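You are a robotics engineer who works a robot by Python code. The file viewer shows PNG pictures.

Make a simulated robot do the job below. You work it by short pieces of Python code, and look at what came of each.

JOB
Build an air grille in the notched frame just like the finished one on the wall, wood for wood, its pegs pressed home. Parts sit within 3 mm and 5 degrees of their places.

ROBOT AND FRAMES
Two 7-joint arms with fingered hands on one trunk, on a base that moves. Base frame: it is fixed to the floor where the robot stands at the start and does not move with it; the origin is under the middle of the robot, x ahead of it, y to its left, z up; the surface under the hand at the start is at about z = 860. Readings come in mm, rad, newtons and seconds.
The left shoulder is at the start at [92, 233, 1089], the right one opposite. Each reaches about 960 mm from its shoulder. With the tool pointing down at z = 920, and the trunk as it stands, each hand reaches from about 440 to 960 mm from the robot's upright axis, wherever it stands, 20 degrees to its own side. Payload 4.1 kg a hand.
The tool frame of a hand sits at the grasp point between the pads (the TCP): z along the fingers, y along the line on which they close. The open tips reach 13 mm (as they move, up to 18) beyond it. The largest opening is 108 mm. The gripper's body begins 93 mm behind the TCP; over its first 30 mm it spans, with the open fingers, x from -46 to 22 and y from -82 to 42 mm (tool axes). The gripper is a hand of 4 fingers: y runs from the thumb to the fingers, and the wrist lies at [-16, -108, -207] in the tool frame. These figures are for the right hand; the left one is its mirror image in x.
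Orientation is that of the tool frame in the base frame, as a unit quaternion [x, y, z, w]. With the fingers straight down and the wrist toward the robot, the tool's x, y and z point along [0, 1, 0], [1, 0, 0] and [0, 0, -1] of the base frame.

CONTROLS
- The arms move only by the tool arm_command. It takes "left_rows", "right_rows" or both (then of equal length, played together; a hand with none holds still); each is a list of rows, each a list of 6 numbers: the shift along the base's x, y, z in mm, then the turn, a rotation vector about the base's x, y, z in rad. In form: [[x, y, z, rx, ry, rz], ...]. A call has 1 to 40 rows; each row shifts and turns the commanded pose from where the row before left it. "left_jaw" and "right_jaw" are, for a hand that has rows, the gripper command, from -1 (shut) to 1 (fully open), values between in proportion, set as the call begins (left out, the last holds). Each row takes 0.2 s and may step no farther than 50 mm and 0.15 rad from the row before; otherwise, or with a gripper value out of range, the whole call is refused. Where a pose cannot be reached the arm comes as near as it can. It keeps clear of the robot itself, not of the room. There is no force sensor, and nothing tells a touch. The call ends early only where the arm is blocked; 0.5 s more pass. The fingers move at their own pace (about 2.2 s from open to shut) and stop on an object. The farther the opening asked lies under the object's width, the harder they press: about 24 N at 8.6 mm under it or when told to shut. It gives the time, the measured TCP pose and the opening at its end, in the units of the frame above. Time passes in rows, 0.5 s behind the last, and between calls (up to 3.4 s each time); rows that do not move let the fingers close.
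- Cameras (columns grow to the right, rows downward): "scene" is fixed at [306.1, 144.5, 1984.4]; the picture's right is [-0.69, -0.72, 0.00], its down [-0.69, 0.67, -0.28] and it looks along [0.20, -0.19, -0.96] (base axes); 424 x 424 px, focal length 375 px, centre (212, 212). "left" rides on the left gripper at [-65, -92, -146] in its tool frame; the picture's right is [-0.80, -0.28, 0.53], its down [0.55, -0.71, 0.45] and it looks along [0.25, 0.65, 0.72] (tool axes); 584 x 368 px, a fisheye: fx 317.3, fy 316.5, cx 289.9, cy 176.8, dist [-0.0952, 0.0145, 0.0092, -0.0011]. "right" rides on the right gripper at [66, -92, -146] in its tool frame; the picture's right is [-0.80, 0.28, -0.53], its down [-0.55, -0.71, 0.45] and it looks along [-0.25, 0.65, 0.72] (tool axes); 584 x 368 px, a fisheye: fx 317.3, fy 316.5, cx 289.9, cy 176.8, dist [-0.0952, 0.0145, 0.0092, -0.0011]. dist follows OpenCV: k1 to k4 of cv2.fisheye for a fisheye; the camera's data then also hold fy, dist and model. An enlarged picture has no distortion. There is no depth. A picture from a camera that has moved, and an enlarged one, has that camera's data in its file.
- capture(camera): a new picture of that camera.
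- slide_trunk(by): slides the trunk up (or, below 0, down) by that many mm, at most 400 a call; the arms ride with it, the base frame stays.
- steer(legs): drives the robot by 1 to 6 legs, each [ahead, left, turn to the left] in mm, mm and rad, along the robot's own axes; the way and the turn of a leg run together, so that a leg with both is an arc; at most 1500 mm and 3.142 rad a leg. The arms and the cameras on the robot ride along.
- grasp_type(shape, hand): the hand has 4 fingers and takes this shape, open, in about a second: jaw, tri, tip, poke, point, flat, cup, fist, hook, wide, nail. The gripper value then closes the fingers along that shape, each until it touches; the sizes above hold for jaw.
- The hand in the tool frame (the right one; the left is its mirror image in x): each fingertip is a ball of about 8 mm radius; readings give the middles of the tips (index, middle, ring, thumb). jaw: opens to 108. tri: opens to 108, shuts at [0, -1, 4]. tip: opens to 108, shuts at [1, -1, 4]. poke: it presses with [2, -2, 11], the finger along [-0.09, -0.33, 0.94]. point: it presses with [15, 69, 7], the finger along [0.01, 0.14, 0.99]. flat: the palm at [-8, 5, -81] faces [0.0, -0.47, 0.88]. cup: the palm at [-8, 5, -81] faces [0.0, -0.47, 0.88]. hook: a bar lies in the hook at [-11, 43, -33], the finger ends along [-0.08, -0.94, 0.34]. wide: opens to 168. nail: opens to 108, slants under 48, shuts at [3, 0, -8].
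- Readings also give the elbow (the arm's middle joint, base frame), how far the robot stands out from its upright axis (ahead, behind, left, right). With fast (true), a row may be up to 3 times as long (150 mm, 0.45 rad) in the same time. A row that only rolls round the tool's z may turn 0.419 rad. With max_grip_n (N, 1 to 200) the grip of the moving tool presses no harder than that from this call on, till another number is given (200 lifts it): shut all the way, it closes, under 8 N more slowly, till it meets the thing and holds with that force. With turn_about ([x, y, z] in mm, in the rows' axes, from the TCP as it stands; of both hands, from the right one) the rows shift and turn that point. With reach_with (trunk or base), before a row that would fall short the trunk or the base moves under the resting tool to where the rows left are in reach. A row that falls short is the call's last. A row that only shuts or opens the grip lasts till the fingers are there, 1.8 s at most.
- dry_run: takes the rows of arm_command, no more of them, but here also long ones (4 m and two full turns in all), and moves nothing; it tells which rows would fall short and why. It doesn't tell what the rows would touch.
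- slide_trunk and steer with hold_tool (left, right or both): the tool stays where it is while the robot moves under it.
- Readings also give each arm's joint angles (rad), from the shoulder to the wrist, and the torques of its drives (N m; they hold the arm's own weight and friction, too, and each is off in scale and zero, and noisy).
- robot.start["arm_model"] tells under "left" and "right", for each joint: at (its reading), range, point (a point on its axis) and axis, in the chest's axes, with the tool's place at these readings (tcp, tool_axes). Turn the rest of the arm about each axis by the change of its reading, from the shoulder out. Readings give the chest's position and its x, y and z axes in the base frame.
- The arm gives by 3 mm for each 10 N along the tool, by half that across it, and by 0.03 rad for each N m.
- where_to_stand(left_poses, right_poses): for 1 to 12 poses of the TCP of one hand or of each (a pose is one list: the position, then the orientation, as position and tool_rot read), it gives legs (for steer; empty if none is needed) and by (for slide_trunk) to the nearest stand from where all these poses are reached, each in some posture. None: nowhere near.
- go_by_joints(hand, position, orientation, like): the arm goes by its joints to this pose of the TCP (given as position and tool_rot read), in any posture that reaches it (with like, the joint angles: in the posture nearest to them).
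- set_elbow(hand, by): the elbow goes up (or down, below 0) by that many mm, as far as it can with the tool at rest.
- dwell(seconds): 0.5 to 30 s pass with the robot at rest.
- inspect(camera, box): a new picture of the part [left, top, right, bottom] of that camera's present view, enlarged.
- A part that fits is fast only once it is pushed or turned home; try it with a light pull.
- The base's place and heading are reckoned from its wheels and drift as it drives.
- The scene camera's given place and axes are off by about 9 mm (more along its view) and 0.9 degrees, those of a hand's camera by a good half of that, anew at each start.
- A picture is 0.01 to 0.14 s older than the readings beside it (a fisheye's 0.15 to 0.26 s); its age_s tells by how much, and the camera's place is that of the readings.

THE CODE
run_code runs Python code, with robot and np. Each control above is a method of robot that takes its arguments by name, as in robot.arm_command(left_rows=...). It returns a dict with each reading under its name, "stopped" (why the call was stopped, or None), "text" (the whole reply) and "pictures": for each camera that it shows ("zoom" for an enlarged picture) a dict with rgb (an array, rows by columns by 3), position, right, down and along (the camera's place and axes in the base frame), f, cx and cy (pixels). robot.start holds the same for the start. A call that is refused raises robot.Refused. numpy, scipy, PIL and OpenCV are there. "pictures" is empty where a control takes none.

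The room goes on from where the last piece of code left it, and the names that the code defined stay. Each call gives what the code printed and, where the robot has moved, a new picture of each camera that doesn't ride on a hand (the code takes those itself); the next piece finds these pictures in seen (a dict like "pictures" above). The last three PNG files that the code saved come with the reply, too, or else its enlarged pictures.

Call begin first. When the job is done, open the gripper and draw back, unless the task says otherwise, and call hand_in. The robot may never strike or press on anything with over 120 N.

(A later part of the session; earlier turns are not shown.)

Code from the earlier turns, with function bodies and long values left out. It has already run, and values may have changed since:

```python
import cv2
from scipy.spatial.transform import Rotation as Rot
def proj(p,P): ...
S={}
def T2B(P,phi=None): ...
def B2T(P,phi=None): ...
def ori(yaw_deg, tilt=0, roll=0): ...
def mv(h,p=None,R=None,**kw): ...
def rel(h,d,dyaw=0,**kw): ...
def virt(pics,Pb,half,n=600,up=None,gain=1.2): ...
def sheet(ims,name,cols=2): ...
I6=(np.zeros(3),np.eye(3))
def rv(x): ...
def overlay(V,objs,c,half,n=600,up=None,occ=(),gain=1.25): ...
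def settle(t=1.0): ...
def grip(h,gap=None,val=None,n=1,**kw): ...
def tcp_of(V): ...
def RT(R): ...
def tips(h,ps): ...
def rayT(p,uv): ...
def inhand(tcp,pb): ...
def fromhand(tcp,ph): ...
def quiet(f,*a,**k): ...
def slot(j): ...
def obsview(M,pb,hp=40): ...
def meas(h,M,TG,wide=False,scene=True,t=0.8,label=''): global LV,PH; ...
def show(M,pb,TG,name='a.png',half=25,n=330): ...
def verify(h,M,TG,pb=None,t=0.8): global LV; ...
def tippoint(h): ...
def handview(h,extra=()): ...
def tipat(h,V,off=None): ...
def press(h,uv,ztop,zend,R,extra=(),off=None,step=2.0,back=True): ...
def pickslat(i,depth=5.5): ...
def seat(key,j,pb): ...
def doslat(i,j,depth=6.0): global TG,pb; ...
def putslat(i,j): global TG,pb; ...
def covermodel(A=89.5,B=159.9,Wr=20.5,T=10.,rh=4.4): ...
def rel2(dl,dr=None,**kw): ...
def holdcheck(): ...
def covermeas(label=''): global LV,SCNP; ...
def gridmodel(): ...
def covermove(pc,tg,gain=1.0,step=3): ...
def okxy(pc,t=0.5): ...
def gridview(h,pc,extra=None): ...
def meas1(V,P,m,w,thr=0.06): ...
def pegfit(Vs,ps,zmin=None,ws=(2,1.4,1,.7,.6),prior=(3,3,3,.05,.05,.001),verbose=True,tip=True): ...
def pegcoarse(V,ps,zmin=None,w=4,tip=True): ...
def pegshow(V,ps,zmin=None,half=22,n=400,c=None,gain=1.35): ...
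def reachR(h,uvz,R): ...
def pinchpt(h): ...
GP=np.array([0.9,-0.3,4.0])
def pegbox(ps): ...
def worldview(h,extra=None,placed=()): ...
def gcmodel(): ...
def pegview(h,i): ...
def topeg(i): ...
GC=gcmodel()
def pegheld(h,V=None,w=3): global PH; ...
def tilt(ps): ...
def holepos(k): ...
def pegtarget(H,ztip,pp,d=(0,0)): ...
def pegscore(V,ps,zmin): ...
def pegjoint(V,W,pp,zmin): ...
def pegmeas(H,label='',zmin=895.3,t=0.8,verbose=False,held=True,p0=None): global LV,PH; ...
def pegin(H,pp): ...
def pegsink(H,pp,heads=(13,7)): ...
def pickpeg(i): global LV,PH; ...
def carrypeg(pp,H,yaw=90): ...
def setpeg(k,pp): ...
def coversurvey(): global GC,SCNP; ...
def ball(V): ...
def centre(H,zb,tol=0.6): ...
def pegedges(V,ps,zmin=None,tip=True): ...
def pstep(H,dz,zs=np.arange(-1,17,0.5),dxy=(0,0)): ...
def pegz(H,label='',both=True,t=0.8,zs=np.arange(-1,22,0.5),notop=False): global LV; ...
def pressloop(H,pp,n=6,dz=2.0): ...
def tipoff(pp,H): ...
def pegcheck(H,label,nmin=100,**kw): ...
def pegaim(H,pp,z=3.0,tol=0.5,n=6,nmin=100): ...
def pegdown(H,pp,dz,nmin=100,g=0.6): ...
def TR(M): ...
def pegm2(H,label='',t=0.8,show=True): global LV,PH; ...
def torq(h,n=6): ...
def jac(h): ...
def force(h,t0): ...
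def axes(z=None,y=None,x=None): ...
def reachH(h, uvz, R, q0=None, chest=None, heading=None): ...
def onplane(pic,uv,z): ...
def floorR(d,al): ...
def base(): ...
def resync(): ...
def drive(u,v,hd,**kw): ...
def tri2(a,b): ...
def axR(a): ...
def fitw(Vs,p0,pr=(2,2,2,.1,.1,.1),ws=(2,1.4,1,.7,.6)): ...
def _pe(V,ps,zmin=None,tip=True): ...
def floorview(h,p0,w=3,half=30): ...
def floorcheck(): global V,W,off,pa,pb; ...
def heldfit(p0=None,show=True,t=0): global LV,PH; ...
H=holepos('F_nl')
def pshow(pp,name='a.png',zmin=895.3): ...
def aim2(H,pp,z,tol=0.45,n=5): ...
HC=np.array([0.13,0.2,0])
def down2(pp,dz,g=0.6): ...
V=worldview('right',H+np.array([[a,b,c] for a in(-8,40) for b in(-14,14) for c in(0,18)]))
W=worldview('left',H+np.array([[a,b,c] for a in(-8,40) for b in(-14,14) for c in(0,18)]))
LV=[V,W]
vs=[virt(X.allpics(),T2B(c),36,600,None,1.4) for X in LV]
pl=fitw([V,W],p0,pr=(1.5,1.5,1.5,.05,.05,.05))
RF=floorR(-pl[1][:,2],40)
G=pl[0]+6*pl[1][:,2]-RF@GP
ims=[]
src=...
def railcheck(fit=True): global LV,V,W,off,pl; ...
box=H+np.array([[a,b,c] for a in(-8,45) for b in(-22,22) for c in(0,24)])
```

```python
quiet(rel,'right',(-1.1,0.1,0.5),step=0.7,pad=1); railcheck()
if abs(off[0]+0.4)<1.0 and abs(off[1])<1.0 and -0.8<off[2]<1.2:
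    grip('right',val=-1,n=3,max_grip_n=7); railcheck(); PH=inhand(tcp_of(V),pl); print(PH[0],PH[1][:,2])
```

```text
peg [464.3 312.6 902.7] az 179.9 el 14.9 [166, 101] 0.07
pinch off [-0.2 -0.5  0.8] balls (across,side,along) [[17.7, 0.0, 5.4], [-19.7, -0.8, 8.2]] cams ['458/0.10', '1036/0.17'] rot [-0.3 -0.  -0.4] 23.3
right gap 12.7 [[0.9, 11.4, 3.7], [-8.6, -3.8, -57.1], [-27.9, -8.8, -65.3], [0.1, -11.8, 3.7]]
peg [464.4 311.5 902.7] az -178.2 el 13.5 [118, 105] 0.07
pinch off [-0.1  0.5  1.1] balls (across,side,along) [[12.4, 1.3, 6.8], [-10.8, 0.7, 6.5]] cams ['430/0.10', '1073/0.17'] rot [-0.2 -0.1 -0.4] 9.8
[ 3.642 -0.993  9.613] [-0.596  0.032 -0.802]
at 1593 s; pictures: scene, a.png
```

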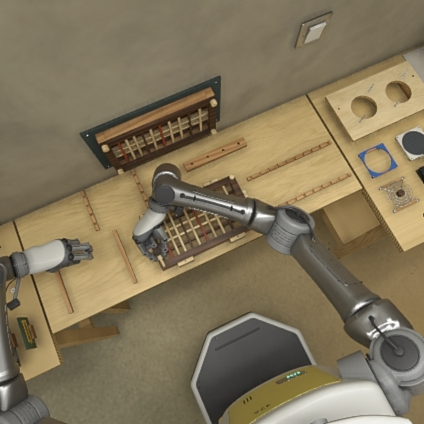

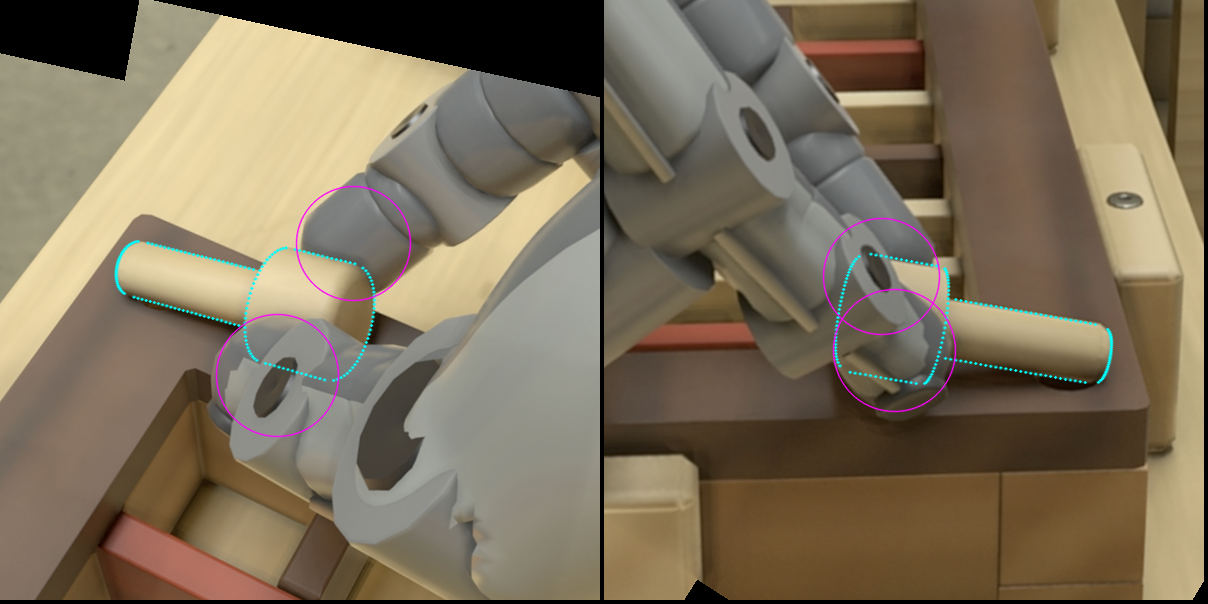

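```python
quiet(rel,'right',(0,0,6),step=1.5,pad=1)
for i in range(3):
    pl=fromhand(tcp_of(worldview('right')),PH); settle(1.5 if i else 0.1); railcheck(); PH=inhand(tcp_of(V),pl); print(np.round(PH[0],1),np.round(PH[1][:,2],3),S['right_fingertips'])
```

```text
Traceback (most recent call last):
  File "code203", line 3, in <module>
    pl=fromhand(tcp_of(worldview('right')),PH); settle(1.5 if i else 0.1); railcheck(); PH=inhand(tcp_of(V),pl); print(np.round(PH[0],1),np.round(PH[1][:,2],3),S['right_fingertips'])
                                                ~~~~~~^^^^^^^^^^^^^^^^^^^
Refused: 0.1 is not a number from 0.5 to 30
at 1594 s; pictures: scene, 7875_zoom.png, 7876_zoom.png, 7877_zoom.png
```

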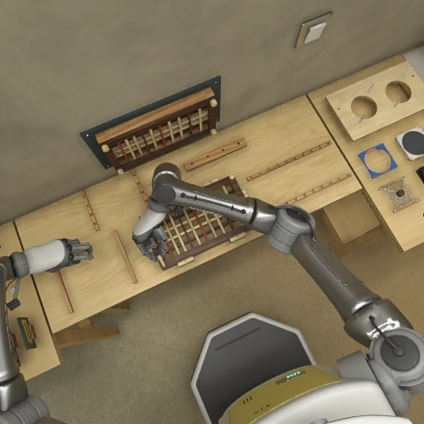

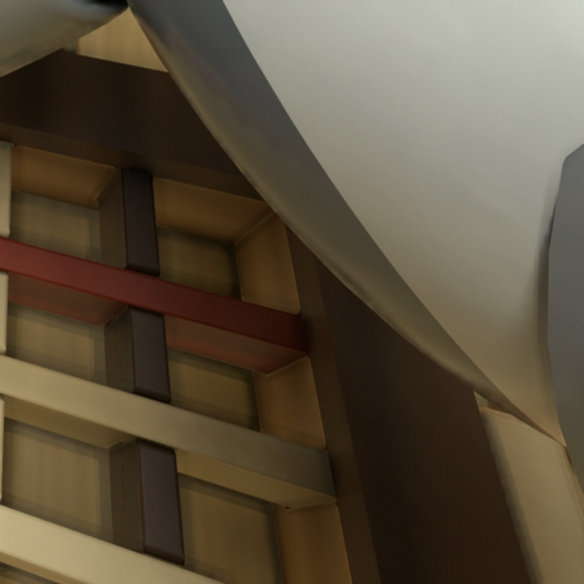

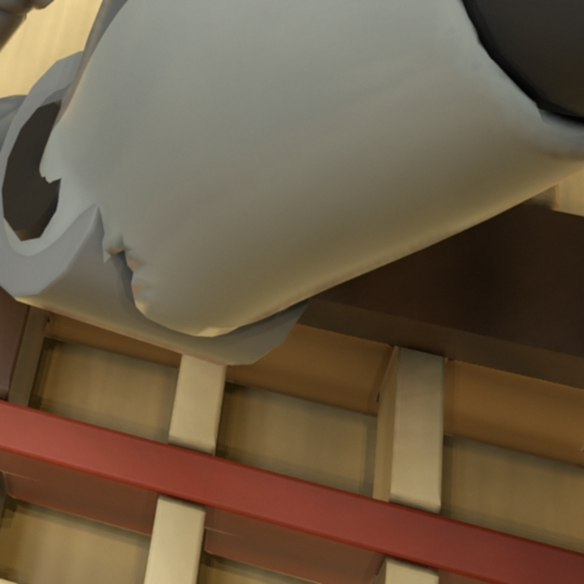

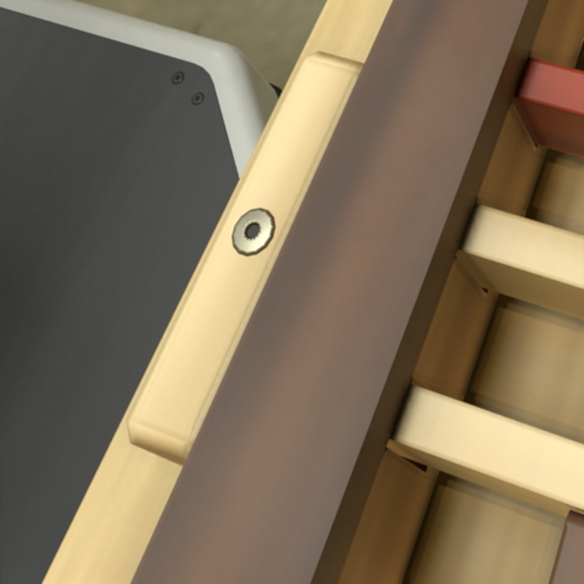

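```python
for i in range(3):
    settle(1.0); pl=fromhand(tcp_of(worldview('right')),PH); railcheck(); PH=inhand(tcp_of(V),pl); print(np.round(PH[0],1),np.round(PH[1][:,2],3),S['right_fingertips'])
```

```text
peg [463.4 311.1 909. ] az -176.4 el 13.3 [105, 121] 0.05
pinch off [-0.6  0.5  1.3] balls (across,side,along) [[11.9, 1.7, 7.0], [-9.8, 2.2, 5.9]] cams ['462/0.11', '1109/0.19'] rot [-0.2 -0.1 -0.4] 8.3
[ 3.3 -1.2  9.4] [-0.597  0.062 -0.8  ] [[0.9, 10.7, 3.3], [-9.5, -4.0, -58.1], [-27.2, -6.3, -66.6], [1.1, -11.0, 2.9]]
peg [463.1 311.1 909.1] az -176.3 el 13.1 [110, 118] 0.06
pinch off [-0.4  0.6  1.1] balls (across,side,along) [[11.6, 1.3, 5.9], [-10.1, 2.2, 7.2]] cams ['485/0.11', '1104/0.18'] rot [-0.2 -0.2 -0.4] 10.1
[ 3.5 -1.3  9.4] [-0.601  0.064 -0.797] [[1.5, 10.3, 4.5], [-9.5, -4.0, -58.1], [-27.2, -6.3, -66.6], [0.5, -11.4, 1.8]]
peg [463.1 311.  909.1] az -176.3 el 13.0 [110, 118] 0.06
pinch off [-0.4  0.6  1.1] balls (across,side,along) [[11.6, 1.3, 5.8], [-9.7, 2.8, 6.0]] cams ['481/0.11', '1098/0.18'] rot [-0.2 -0.2 -0.4] 10.4
[ 3.5 -1.3  9.4] [-0.603  0.065 -0.795] [[1.5, 10.3, 4.5], [-9.5, -4.0, -58.1], [-27.2, -6.3, -66.6], [1.7, -11.0, 2.4]]
at 1599 s; pictures: scene, a.png
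```

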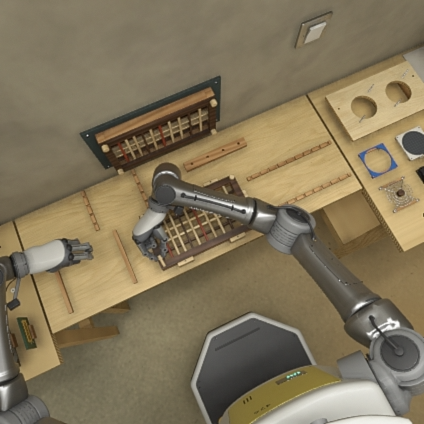

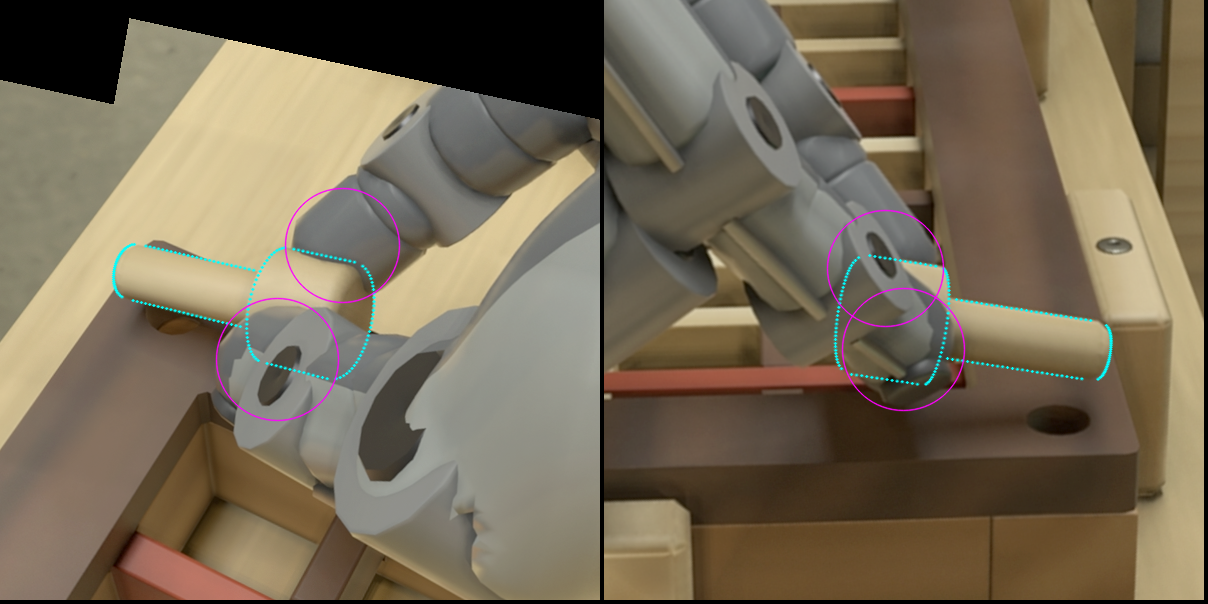

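```python
def side():
    a=PH[1][:,2]; s=np.cross(a,[0,1.,0]); return float((np.array([0.9,0,3.6])-PH[0])@s), float((np.array([0.9,0,3.6])-PH[0])@a)
print(side())
Rt=RT(ori(95,0,-37.2)); a=Rt@PH[1][:,2]; Rt=rv(np.cross(a,[0,0,1.]))@Rt; Pt=H+[0,0,42]-Rt@PH[0]+[2,2,1]; print(Pt,Rt@PH[1][:,2])
quiet(rel,'right',(0,8,45),step=6,pad=0)
quiet(mv,'right',[460,322,965],TR(Rt),step=8,rstep=0.05,pad=0)
mv('right',Pt,step=6); print(np.round(S['right_joint angles'],2),B2T(S['right_elbow']),S['right_fingertips'])
quiet(mv,'left',[530,485,965],ori(-90,-22),step=10)
pp=pegm2(H,'start'); print(side())
```

```text
(1.3985187773012013, 6.255884244695137)
[445.124 314.765 947.661] [-0.  0.  1.]
right cmd [445.1 314.8 947.7] meas [443.7 313.9 949.1] rot [-24.99 -33.57  90.19] dRot [ 0.18 -0.09  0.18] gap 10.4
[ 0.79  0.37 -1.12  2.2   0.37 -1.21 -0.16] [ 301.144 -122.798  979.   ] [[1.5, 10.3, 4.5], [-9.5, -4.0, -58.1], [-27.2, -6.3, -66.6], [1.7, -11.0, 2.4]]
start head [ 2.54  3.35 42.92] tip [ 3.12  5.07 18.99] tilt [-1.4 -4.1] fit [105, 45] 0.15 cams ['766/0.11', '2144/0.13'] inhand [ 3.  -0.2 11.2] chg 2.2 4.0
Traceback (most recent call last):
  File "code205", line 9, in <module>
    pp=pegm2(H,'start'); print(side())
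RuntimeError: peg reading doubtful
at 1610 s; pictures: scene, a.png
```

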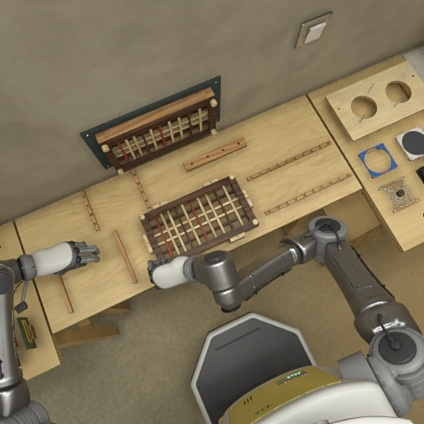

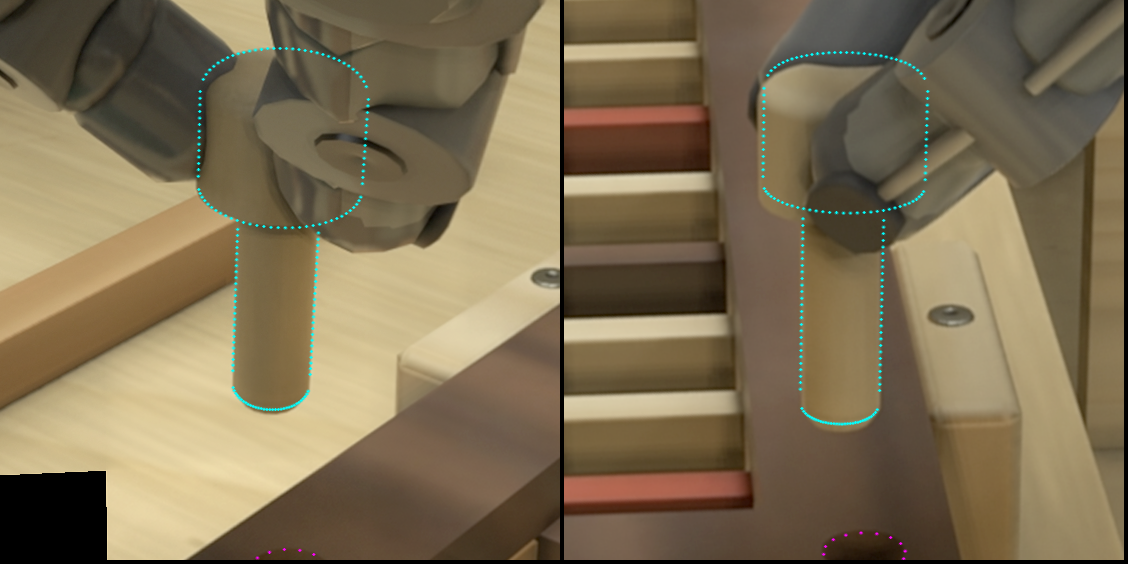

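```python
V,W=LV; tcp=tcp_of(V); p0=fromhand(tcp,PH)
pa=(p0[0]+pegcoarse(V,p0,895.3,w=4),p0[1]); pa=pegfit([V],pa,prior=(1,1,1,.06,.06,.06),verbose=False); print(pegfit.q[:2])
pb=(pa[0]+pegcoarse(W,pa,895.3,w=5),pa[1]); pb=pegfit([W],pb,prior=(1,1,1,.06,.06,.06),verbose=False); print(pegfit.q[:2])
_,e,p1,p2=tri2((V.o,(pa[0]-V.o)/np.linalg.norm(pa[0]-V.o)),(W.o,(pb[0]-W.o)/np.linalg.norm(pb[0]-W.o))); print(e)
pp=pegfit([V,W],((p1+p2)/2,pa[1]),prior=(1,1,1,.06,.06,.06),verbose=True); print(np.round(pp[0]-H,2),np.round(tipoff(pp,H),2),tilt(pp),pegfit.q[:2])
PHold=PH; PH=inhand(tcp,pp); print(PH[0],PH[1][:,2],side()); pshow(pp)
```

```text
([133], 0.11511700656845028)
([134], 0.03712579411422022)
0.4236781071683169
     bot:0.02(32) hs:-0.15(23) ss:-0.01(52) tip:-0.10(33) top:0.17(28)
     bot:0.22(25) hs:0.01(27) ss:-0.02(52) tip:0.06(33) top:-0.26(13)
[ 3.    3.88 42.42] [ 3.03  5.06 18.45] [-0.1 -2.8] ([138, 122], 0.09403205047092456)
[ 2.869  0.27  11.906] [-0.598  0.023 -0.801] (3.3926554468464896, 7.824476033477987)
at 1610 s; pictures: a.png
```

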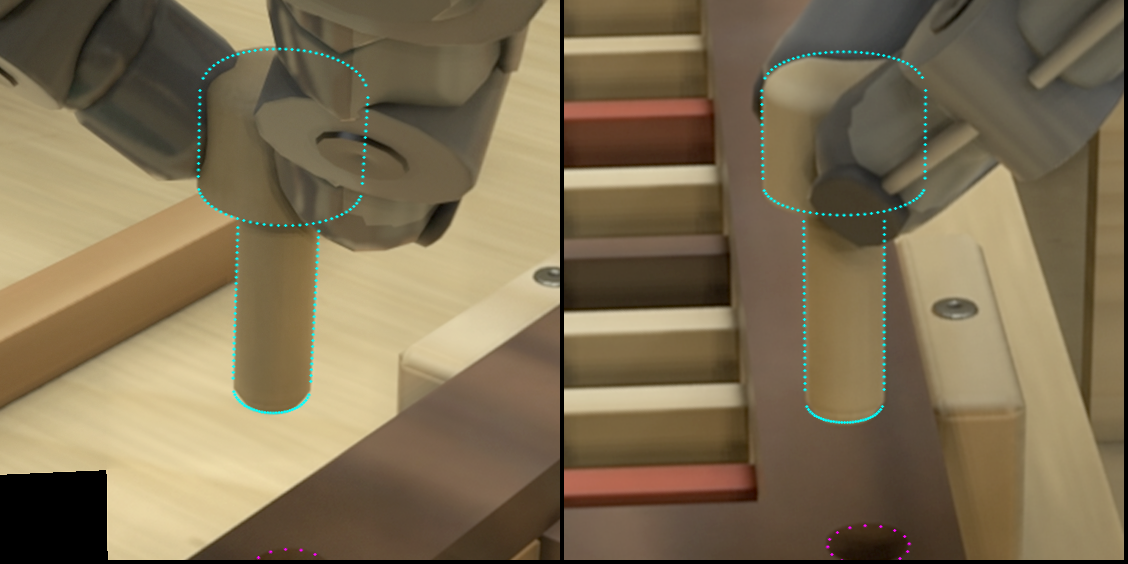

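```python
pp=aim2(H+HC,pp,6,tol=1.2,n=1); print(side()); pp=aim2(H+HC,pp,2.8,n=4); print(side())
```

```text
aim head [ 0.58  0.55 29.17] tip [0.43 0.4  5.17] tilt [0.4 0.4] fit [138, 120] 0.07 cams ['753/0.11', '2150/0.13'] inhand [ 2.7  0.4 12.1] chg 0.3 0.4
(3.637333542708514, 7.890479677008098)
aim head [ 1.25  0.48 27.21] tip [1.07 0.37 3.21] tilt [0.4 0.3] fit [128, 121] 0.06 cams ['751/0.11', '2160/0.13'] inhand [ 2.8  0.3 11.9] chg 0.2 0.1
aim head [ 0.55 -0.01 27.2 ] tip [ 0.37 -0.11  3.21] tilt [0.4 0.2] fit [133, 114] 0.07 cams ['751/0.11', '2149/0.14'] inhand [ 2.8  0.2 11.9] chg 0.0 0.1
(3.5065665774625705, 7.7762146946787505)
at 1615 s; pictures: scene, a.png
```

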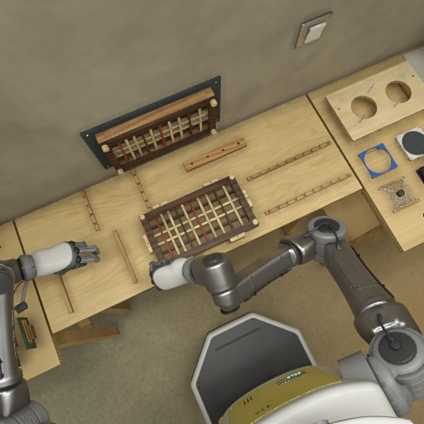

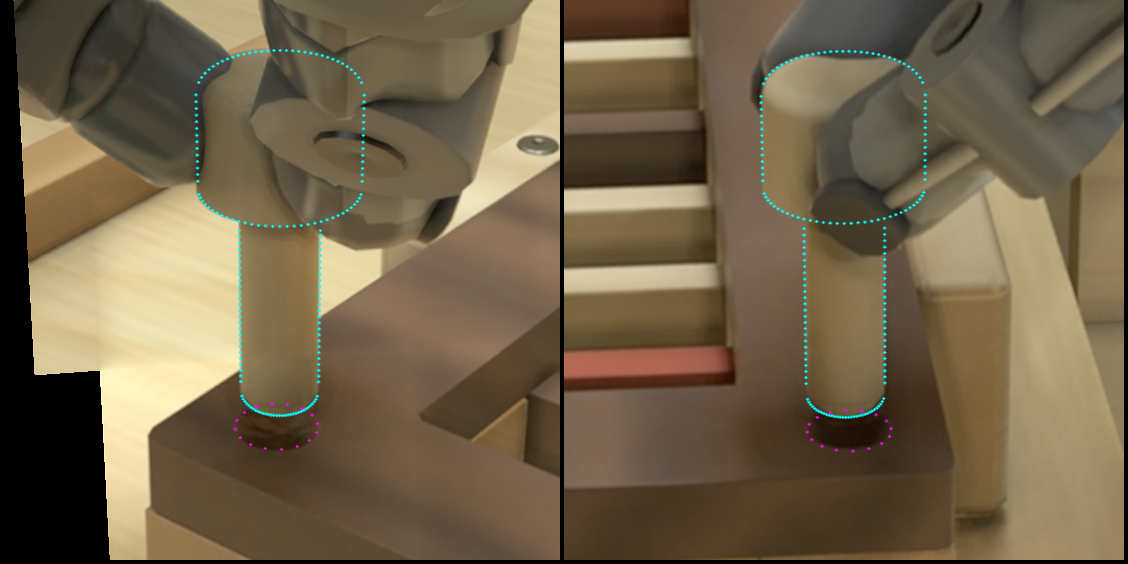

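```python
HC=np.array([0.25,0.2,0])
pp=down2(pp,1.8,g=0.4); print(side())
for i in range(3):
    e=tipoff(pp,H)-HC
    if np.hypot(*e[:2])<0.6 and e[2]>-1.2: pp=down2(pp,1.4,g=0.4); print(side())
    else: break
```

```text
down head [-0.3   0.21 25.33] tip [-0.44  0.14  1.33] tilt [0.4 0.2] fit [134, 120] 0.08 cams ['717/0.11', '2145/0.13'] inhand [ 2.8  0.1 11.7] chg 0.2 0.1
(3.352451751398097, 7.6448875420982825)
at 1617 s; pictures: scene, a.png
```

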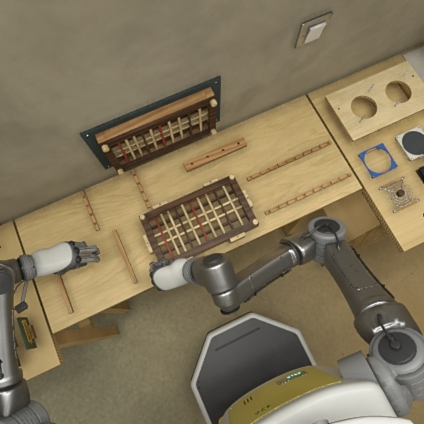

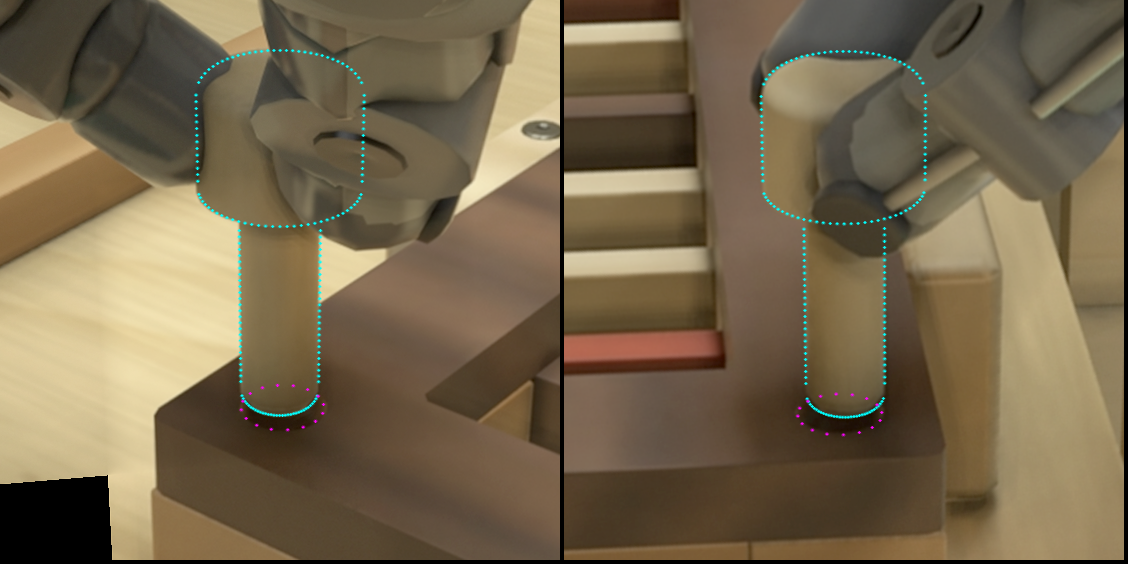

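```python
pp=down2(pp,1.0,g=0.85); s0=side(); print(s0)
for i in range(3):
    e=tipoff(pp,H)-HC
    if np.hypot(*e[:2])<0.65 and e[2]>-1.5 and abs(side()[0]-s0[0])<0.7: pp=down2(pp,1.5,g=0.5); print(side())
    else: break
```

```text
down head [ 0.36  0.25 24.28] tip [0.2  0.18 0.28] tilt [0.4 0.2] fit [136, 115] 0.07 cams ['692/0.12', '2159/0.14'] inhand [ 2.8  0.2 11.8] chg 0.1 0.1
(3.4258436830205854, 7.7011374986957115)
down head [ 1.07  0.07 22.38] tip [ 0.85  0.05 -1.62] tilt [0.5 0.1] fit [98, 95] 0.05 cams ['724/0.11', '2154/0.13'] inhand [ 2.8  0.3 12. ] chg 0.2 0.2
(3.6180369995130226, 7.8464927560679225)
at 1620 s; pictures: scene, a.png
```

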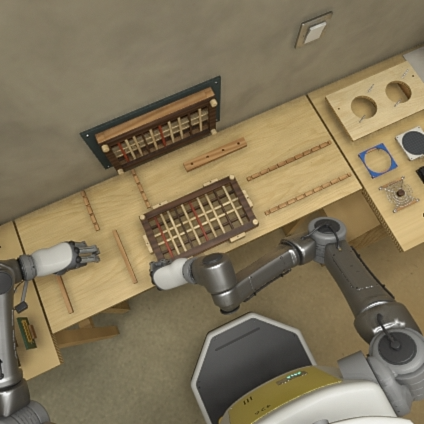

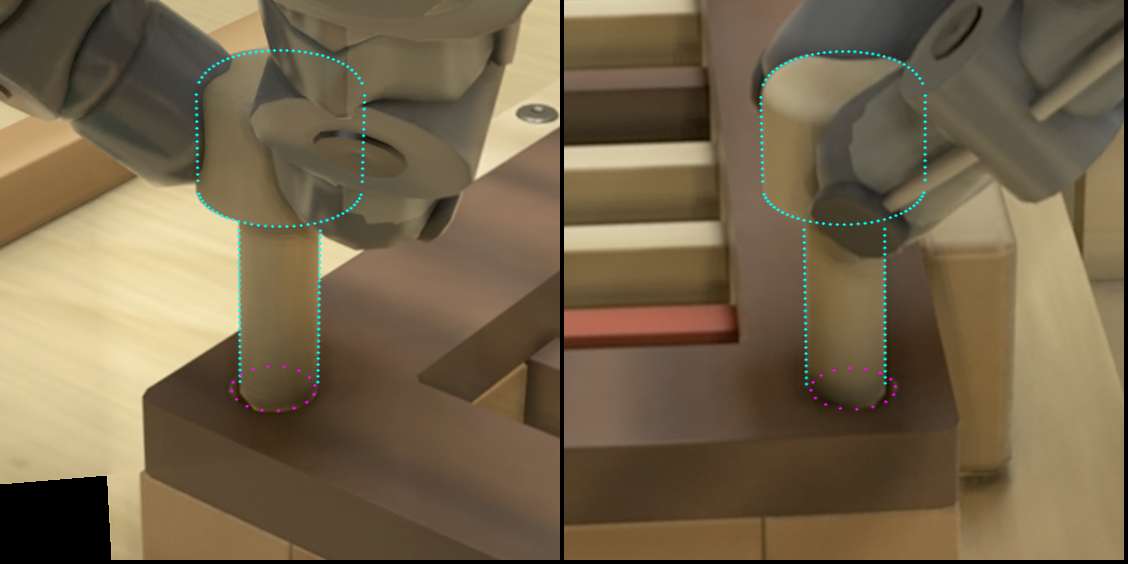

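```python
quiet(rel,'right',(-0.4,0,-6.0),step=1.5,pad=1); pp=pegm2(H,'feed',t=0.6); print(side())
for dz in (2.0,1.8):
    z0=pp[0][2]; ph=PH[0].copy()
    if abs(side()[0]-s0[0])>0.9: print('creep'); break
    e=(pp[0]-H)[:2]-[0.2,0]
    quiet(rel,'right',(*np.clip(-e*0.4,-.4,.4),-dz),step=1.0,pad=1); pp=pegm2(H,'feed',t=0.6); print(side())
    if np.linalg.norm(PH[0]-ph)>0.9 or np.abs(tilt(pp)).max()>3 or z0-pp[0][2]<0.4*dz: print('hold'); break
```

```text
feed head [ 0.26 -0.52 14.95] tip [ 1.29 -0.49 -9.02] tilt [-2.5 -0.1] fit [44, 46] 0.29 cams ['668/0.17', '2146/0.12'] inhand [ 2.7  0.7 12.9] chg 0.9 2.9
Traceback (most recent call last):
  File "code210", line 1, in <module>
    quiet(rel,'right',(-0.4,0,-6.0),step=1.5,pad=1); pp=pegm2(H,'feed',t=0.6); print(side())
                                                        ~~~~~^^^^^^^^^^^^^^^^
RuntimeError: peg reading doubtful
at 1622 s; pictures: scene, a.png
```

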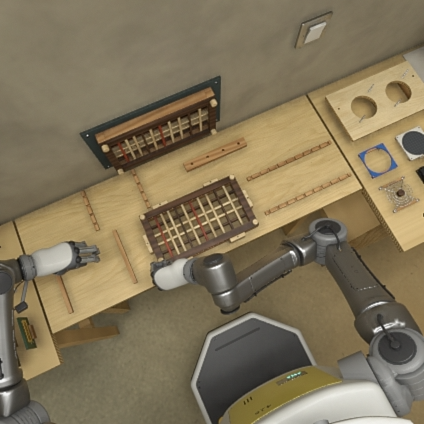

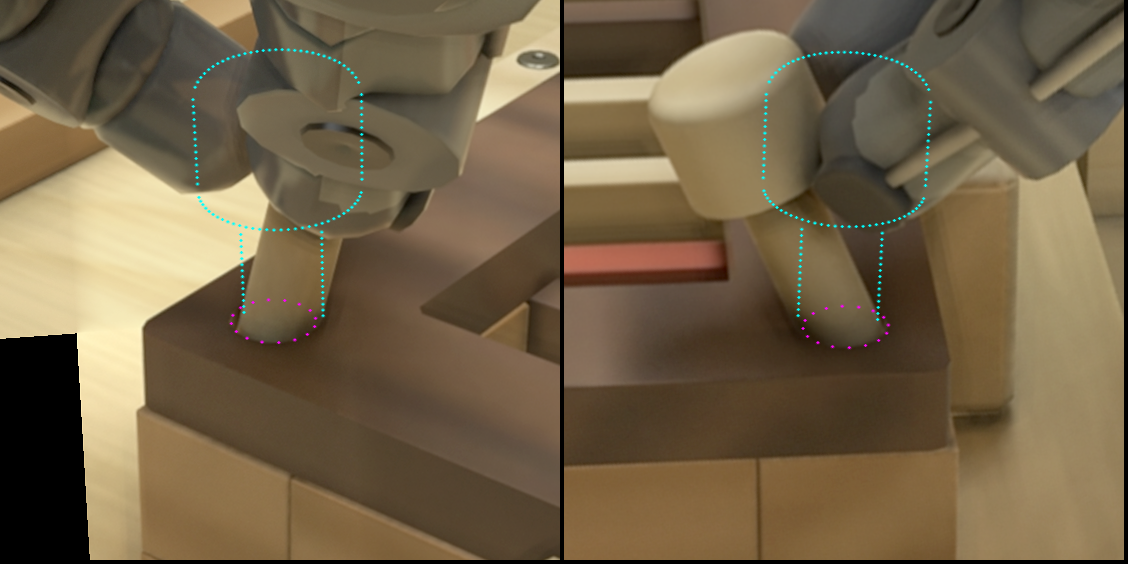

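```python
print(S['right_fingertips'],S['right_finger_gap'])
quiet(rel,'right',(-7,0,1),step=0.8,pad=1); settle(0.6); print(S['right_fingertips'])
def look2(c,half=30):
    global LV,vs
    bx=c+np.array([[a,b,z] for a in(-16,16) for b in(-16,16) for z in(-18,18)])
    LV=[worldview('right',bx),worldview('left',bx)]; vs=[virt(X.allpics(),T2B(c),half,600,None,1.4) for X in LV]; sheet([v['rgb'] for v in vs],'a.png',2)
look2(H+[3,0,12])
```

```text
[[1.7, 7.0, 3.0], [-9.5, -4.0, -58.1], [-27.2, -6.3, -66.6], [2.3, -8.6, 2.2]] 7.3
[[2.1, 4.3, 5.3], [-9.2, -1.7, -64.1], [-27.3, -4.8, -71.3], [1.5, -7.7, 4.0]]
at 1626 s; pictures: scene, a.png
```

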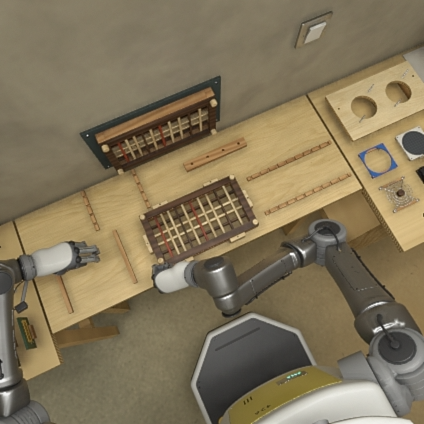

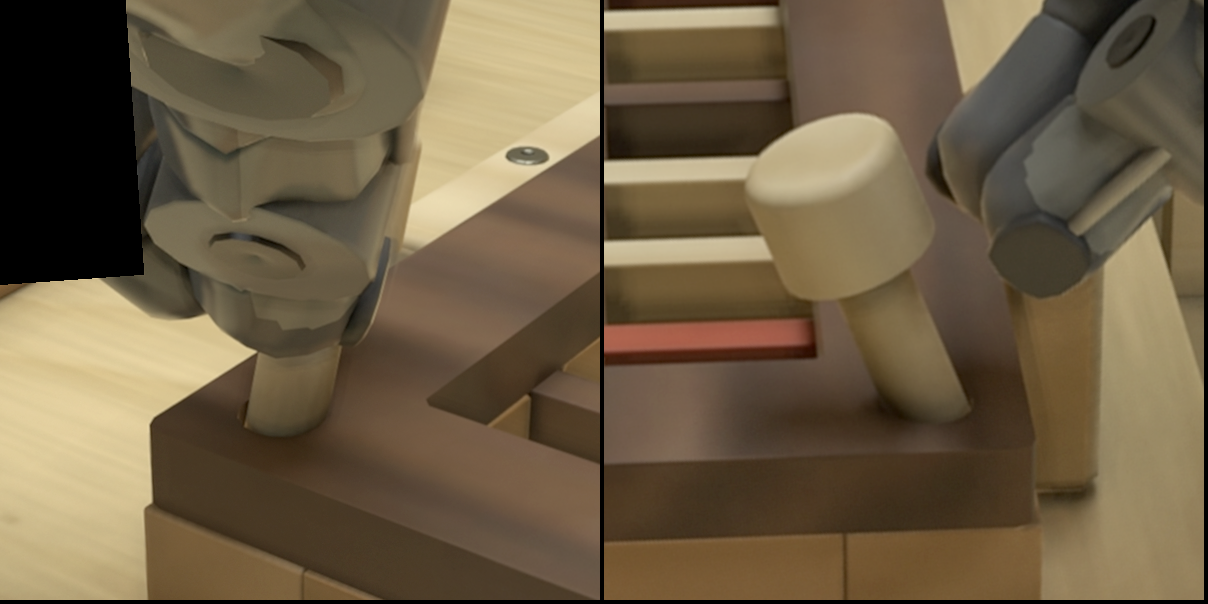

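```python
quiet(rel,'right',(-6,0,6),step=2,pad=0); quiet(rel,'right',(0,0,26),step=5,pad=1); grip('right',40,n=2); settle(0.8)
look2(H+[4,0,12])
```

```text
right gap 37.2 [[0.2, 28.4, 4.6], [-9.2, -3.8, -51.1], [-26.7, -7.9, -59.5], [-2.1, -27.7, 2.5]]
at 1631 s; pictures: scene, a.png
```

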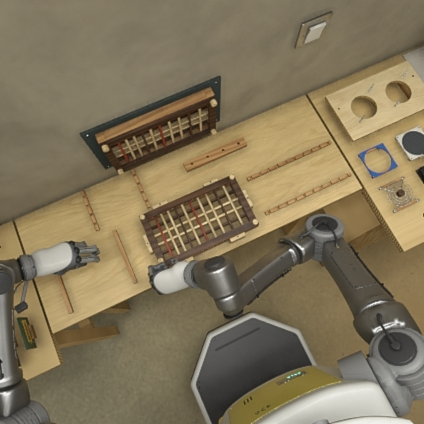

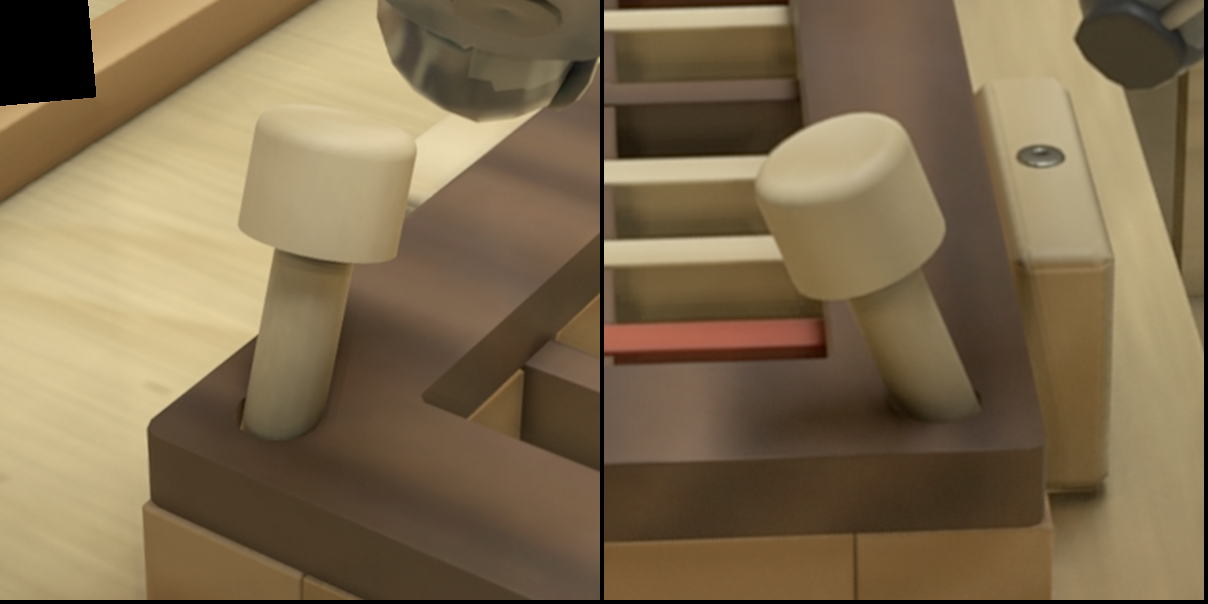

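```python
V,W=LV
ht,e1,_,_=tri2(rayT(vs[0],np.array([336.,128])),rayT(vs[1],np.array([832-604.,155]))); hb,e2,_,_=tri2(rayT(vs[0],np.array([287.,415])),rayT(vs[1],np.array([936-604.,403])))
a=(ht-hb)/np.linalg.norm(ht-hb); print(ht-H,hb-H,e1,e2,a)
p0=(ht-12*a,axR(a)); pt=pegfit(LV,p0,zmin=895.5,prior=(2,2,2,.08,.08,.08),verbose=True,tip=False)
a=pt[1][:,2]; print('head',np.round(pt[0]-H,2),'tip',np.round(tipoff(pt,H),2),'axis',np.round(a,3),'lean %.1f toward %.0f'%(np.degrees(np.arccos(a[2])),np.degrees(np.arctan2(a[1],a[0]))),pegfit.q[:2],'at cover top',np.round(pt[0]-a*(pt[0][2]-895)/a[2]-H,2))
pshow(pt)
```

```text
[10.977  0.405 28.308] [ 0.738 -0.594 -0.218] 0.13858876907464654 0.24916602024154563 [0.338 0.033 0.941]
     bot:0.06(33) hs:0.09(28) ss:0.05(45) top:0.12(32)
     bot:0.07(33) hs:0.07(28) ss:0.01(39) top:0.16(33)
head [ 7.36  0.18 17.43] tip [-1.11 -0.38 -5.02] axis [0.353 0.023 0.935] lean 20.7 toward 4 ([129, 129], 0.06741258828518722) at cover top [ 0.78 -0.25  0.  ]
at 1631 s; pictures: a.png
```

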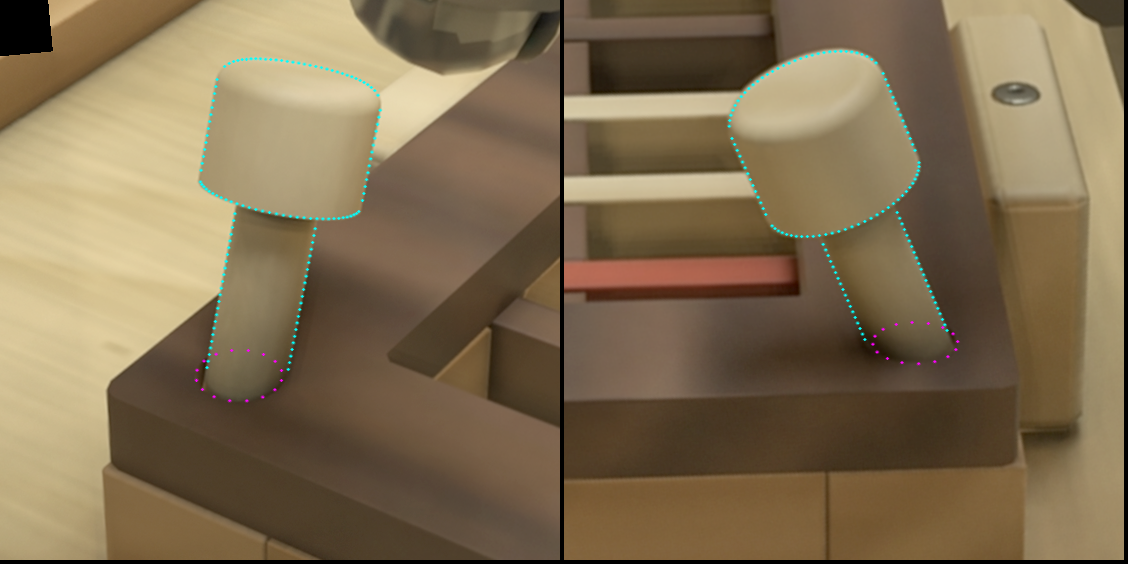

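```python
R0v=ori(90,0,0)
def pegstand(p0,label='',t=0.8,show=True):
    global LV
    settle(t); bx=H+np.array([[a,b,z] for a in(-14,24) for b in(-16,16) for z in(-3,34)]); LV=[worldview('right',bx),worldview('left',bx)]
    cands=[p0]+[(H+[0,0,0]+np.array([np.sin(l),0,np.cos(l)])*s_+[0.3,0,0],rv([0,l,0])) for l in np.radians([-6,0,5,10,15,20]) for s_ in (14.5,16,17.5,19)]
    sc=[sum(pegscore(X,c,895.5) for X in LV) for c in cands]; best=None
    for i in np.argsort(sc)[::-1][:4]:
        p=pegfit(LV,cands[i],zmin=895.5,prior=(1.5,1.5,1.5,.06,.06,.06),verbose=False,tip=False); q=pegfit.q
        if best is None or sum(q[0])>sum(best[1][0]): best=(p,q)
    p,q=best; t_,R_=tcp_of(LV[0]); print(label,'head',np.round(p[0]-H,2),'tip',np.round(tipoff(p,H),2),'tilt',tilt(p),q[0],'%.2f'%q[1],'pinch',np.round(t_+R_@GP-H,1),'cams',['%d/%.2f'%(x.n,x.med) for x in LV])
    pegstand.pinch=t_+R_@GP-H
    if show: pshow(p)
    return p
quiet(rel,'right',(0,0,15),step=6); quiet(mv,'right',H+[36,2,62]-RT(R0v)@GP,R0v,step=8,rstep=0.06); grip('right',4,n=3); 
pt=pegstand(pt,'above')
quiet(rel,'right',np.r_[np.array([33,0.3])-pegstand.pinch[:2],0],step=3,pad=0); quiet(rel,'right',(0,0,23-pegstand.pinch[2]),step=5,pad=1); pt=pegstand(pt,'behind'); print(S['right_fingertips'])
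```

```text
right gap 4.3 [[1.1, 10.3, 5.1], [-9.2, -3.8, -51.1], [-26.7, -7.9, -59.5], [1.2, -11.0, 2.7]]
above head [ 7.55 -0.16 17.36] tip [-1.34 -1.15 -4.9 ] tilt [21.2  2.4] [110, 99] 0.10 pinch [38.3  3.4 61.9] cams ['674/0.14', '2011/0.13']
behind head [ 7.43  0.12 17.48] tip [-1.26 -0.74 -4.88] tilt [20.8  2. ] [102, 126] 0.08 pinch [31.2 -1.1 23.3] cams ['592/0.15', '1428/0.14']
[[1.1, 10.3, 5.1], [-9.2, -3.8, -51.1], [-26.7, -7.9, -59.5], [1.2, -11.0, 2.7]]
at 1642 s; pictures: scene, a.png
```

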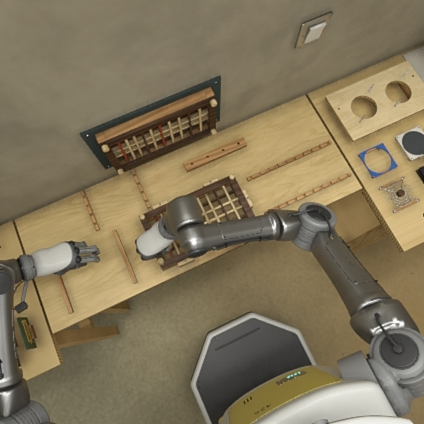

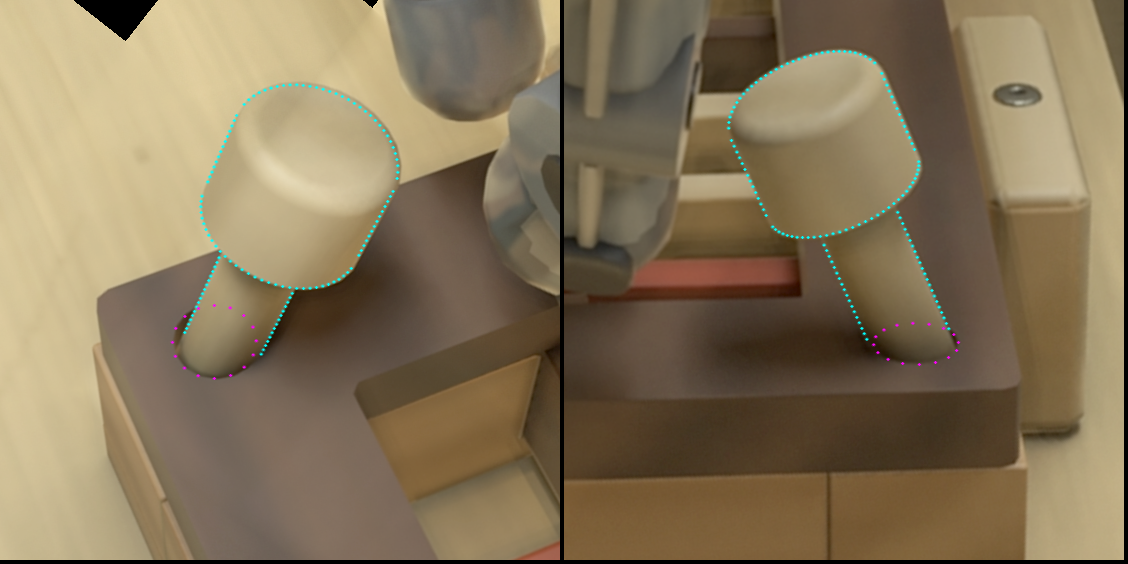

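```python
quiet(rel,'right',(-7,1.2,0),step=1.5,pad=1); pt=pegstand(pt,'near')
quiet(rel,'right',(19-pegstand.pinch[0],np.clip(0.2-pegstand.pinch[1],-1,1),0),step=0.7,pad=1); pt=pegstand(pt,'push')
```

```text
near head [ 7.33  0.16 17.53] tip [-1.21 -0.55 -4.89] tilt [20.4  1.7] [104, 113] 0.07 pinch [25.4  1.1 22.7] cams ['604/0.17', '1446/0.13']
push head [ 5.33 -0.72 13.4 ] tip [-3.38  1.39 -8.87] tilt [20.8 -5. ] [42, 52] 0.26 pinch [17.9  0.2 23. ] cams ['606/0.17', '1603/0.13']
at 1647 s; pictures: scene, a.png
```

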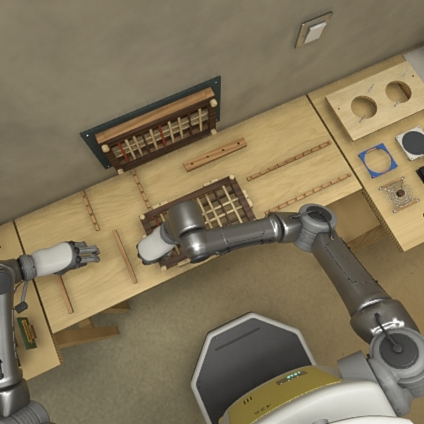

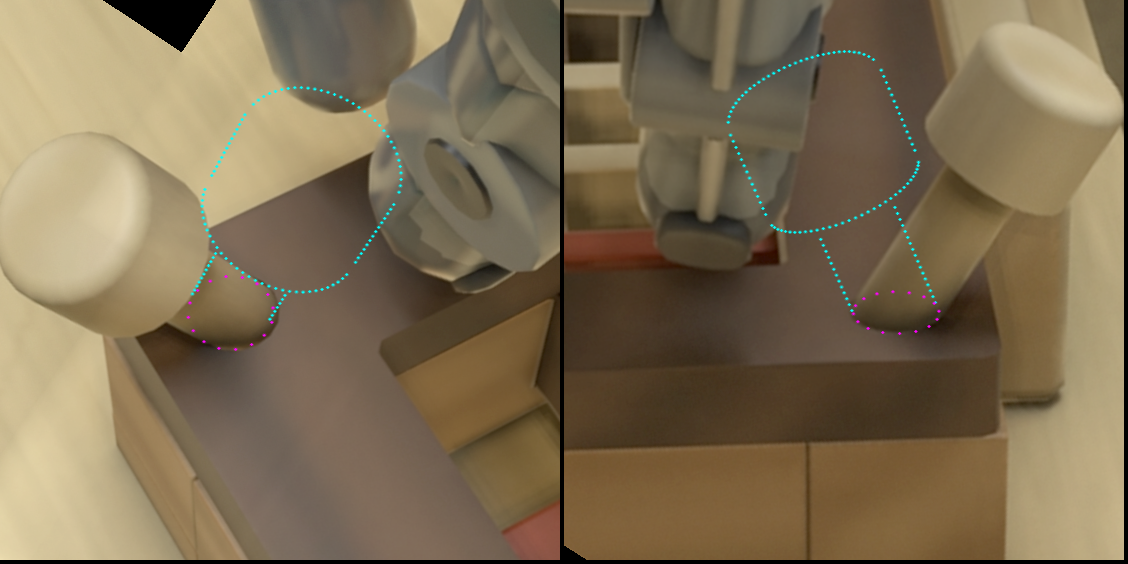

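```python
look2(H+[-5,0,12])
```

```text
at 1647 s; pictures: a.png
```

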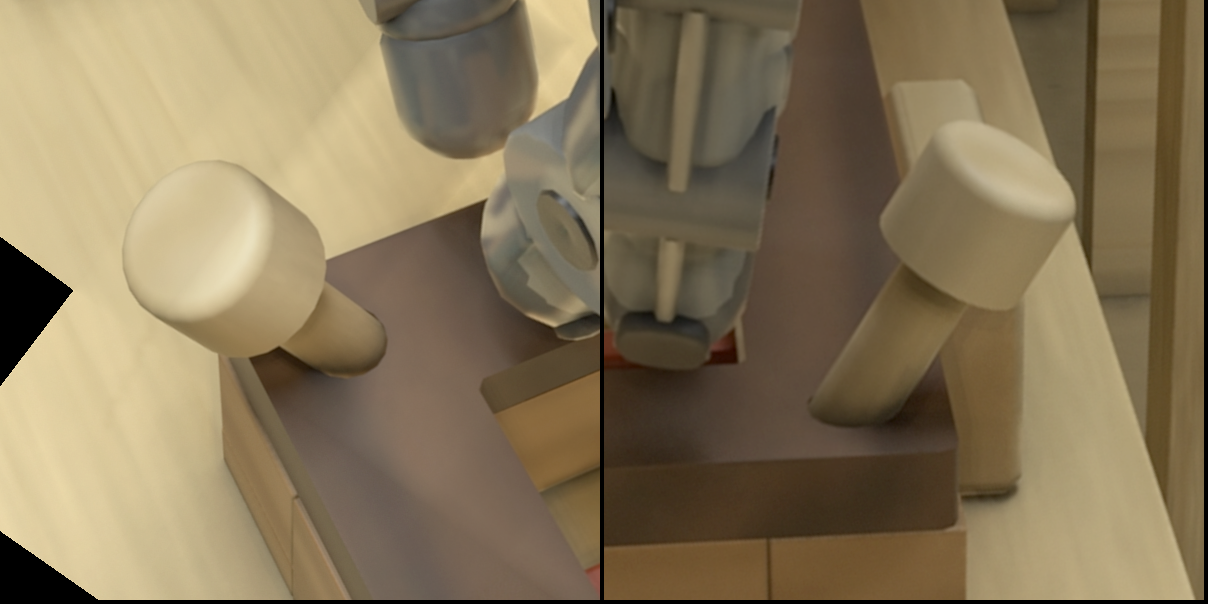

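```python
V,W=LV
ht,e1,_,_=tri2(rayT(vs[0],np.array([193.,238])),rayT(vs[1],np.array([1005-604.,170]))); hb,e2,_,_=tri2(rayT(vs[0],np.array([345.,340])),rayT(vs[1],np.array([860-604.,405])))
a=(ht-hb)/np.linalg.norm(ht-hb); print(ht-H,hb-H,e1,e2,a)
p0=(ht-12*a,axR(a)); pt=pegfit(LV,p0,zmin=895.5,prior=(2,2,2,.08,.08,.08),verbose=True,tip=False)
def leanrep(pt):
    a=pt[1][:,2]; print('head',np.round(pt[0]-H,2),'tip',np.round(tipoff(pt,H),2),'axis',np.round(a,3),'lean %.1f toward %.0f'%(np.degrees(np.arccos(a[2])),np.degrees(np.arctan2(a[1],a[0]))),pegfit.q[:2],'at cover top',np.round(pt[0]-a*(pt[0][2]-895)/a[2]-H,2))
leanrep(pt); pshow(pt)
```

```text
[-14.901   1.871  26.718] [-0.131  0.064  0.324] 0.21400541089754427 0.8725436258306051 [-0.487  0.06   0.871]
     bot:0.10(32) hs:0.13(28) ss:0.04(26) top:0.15(33)
     bot:0.05(33) hs:0.03(28) ss:0.06(44) top:0.06(32)
head [-9.46  1.17 16.96] tip [ 2.38 -0.26 -3.87] axis [-0.493  0.06   0.868] lean 29.8 toward 173 ([119, 131], 0.07614370724911618) at cover top [0.18 0.01 0.  ]
at 1647 s; pictures: a.png
```

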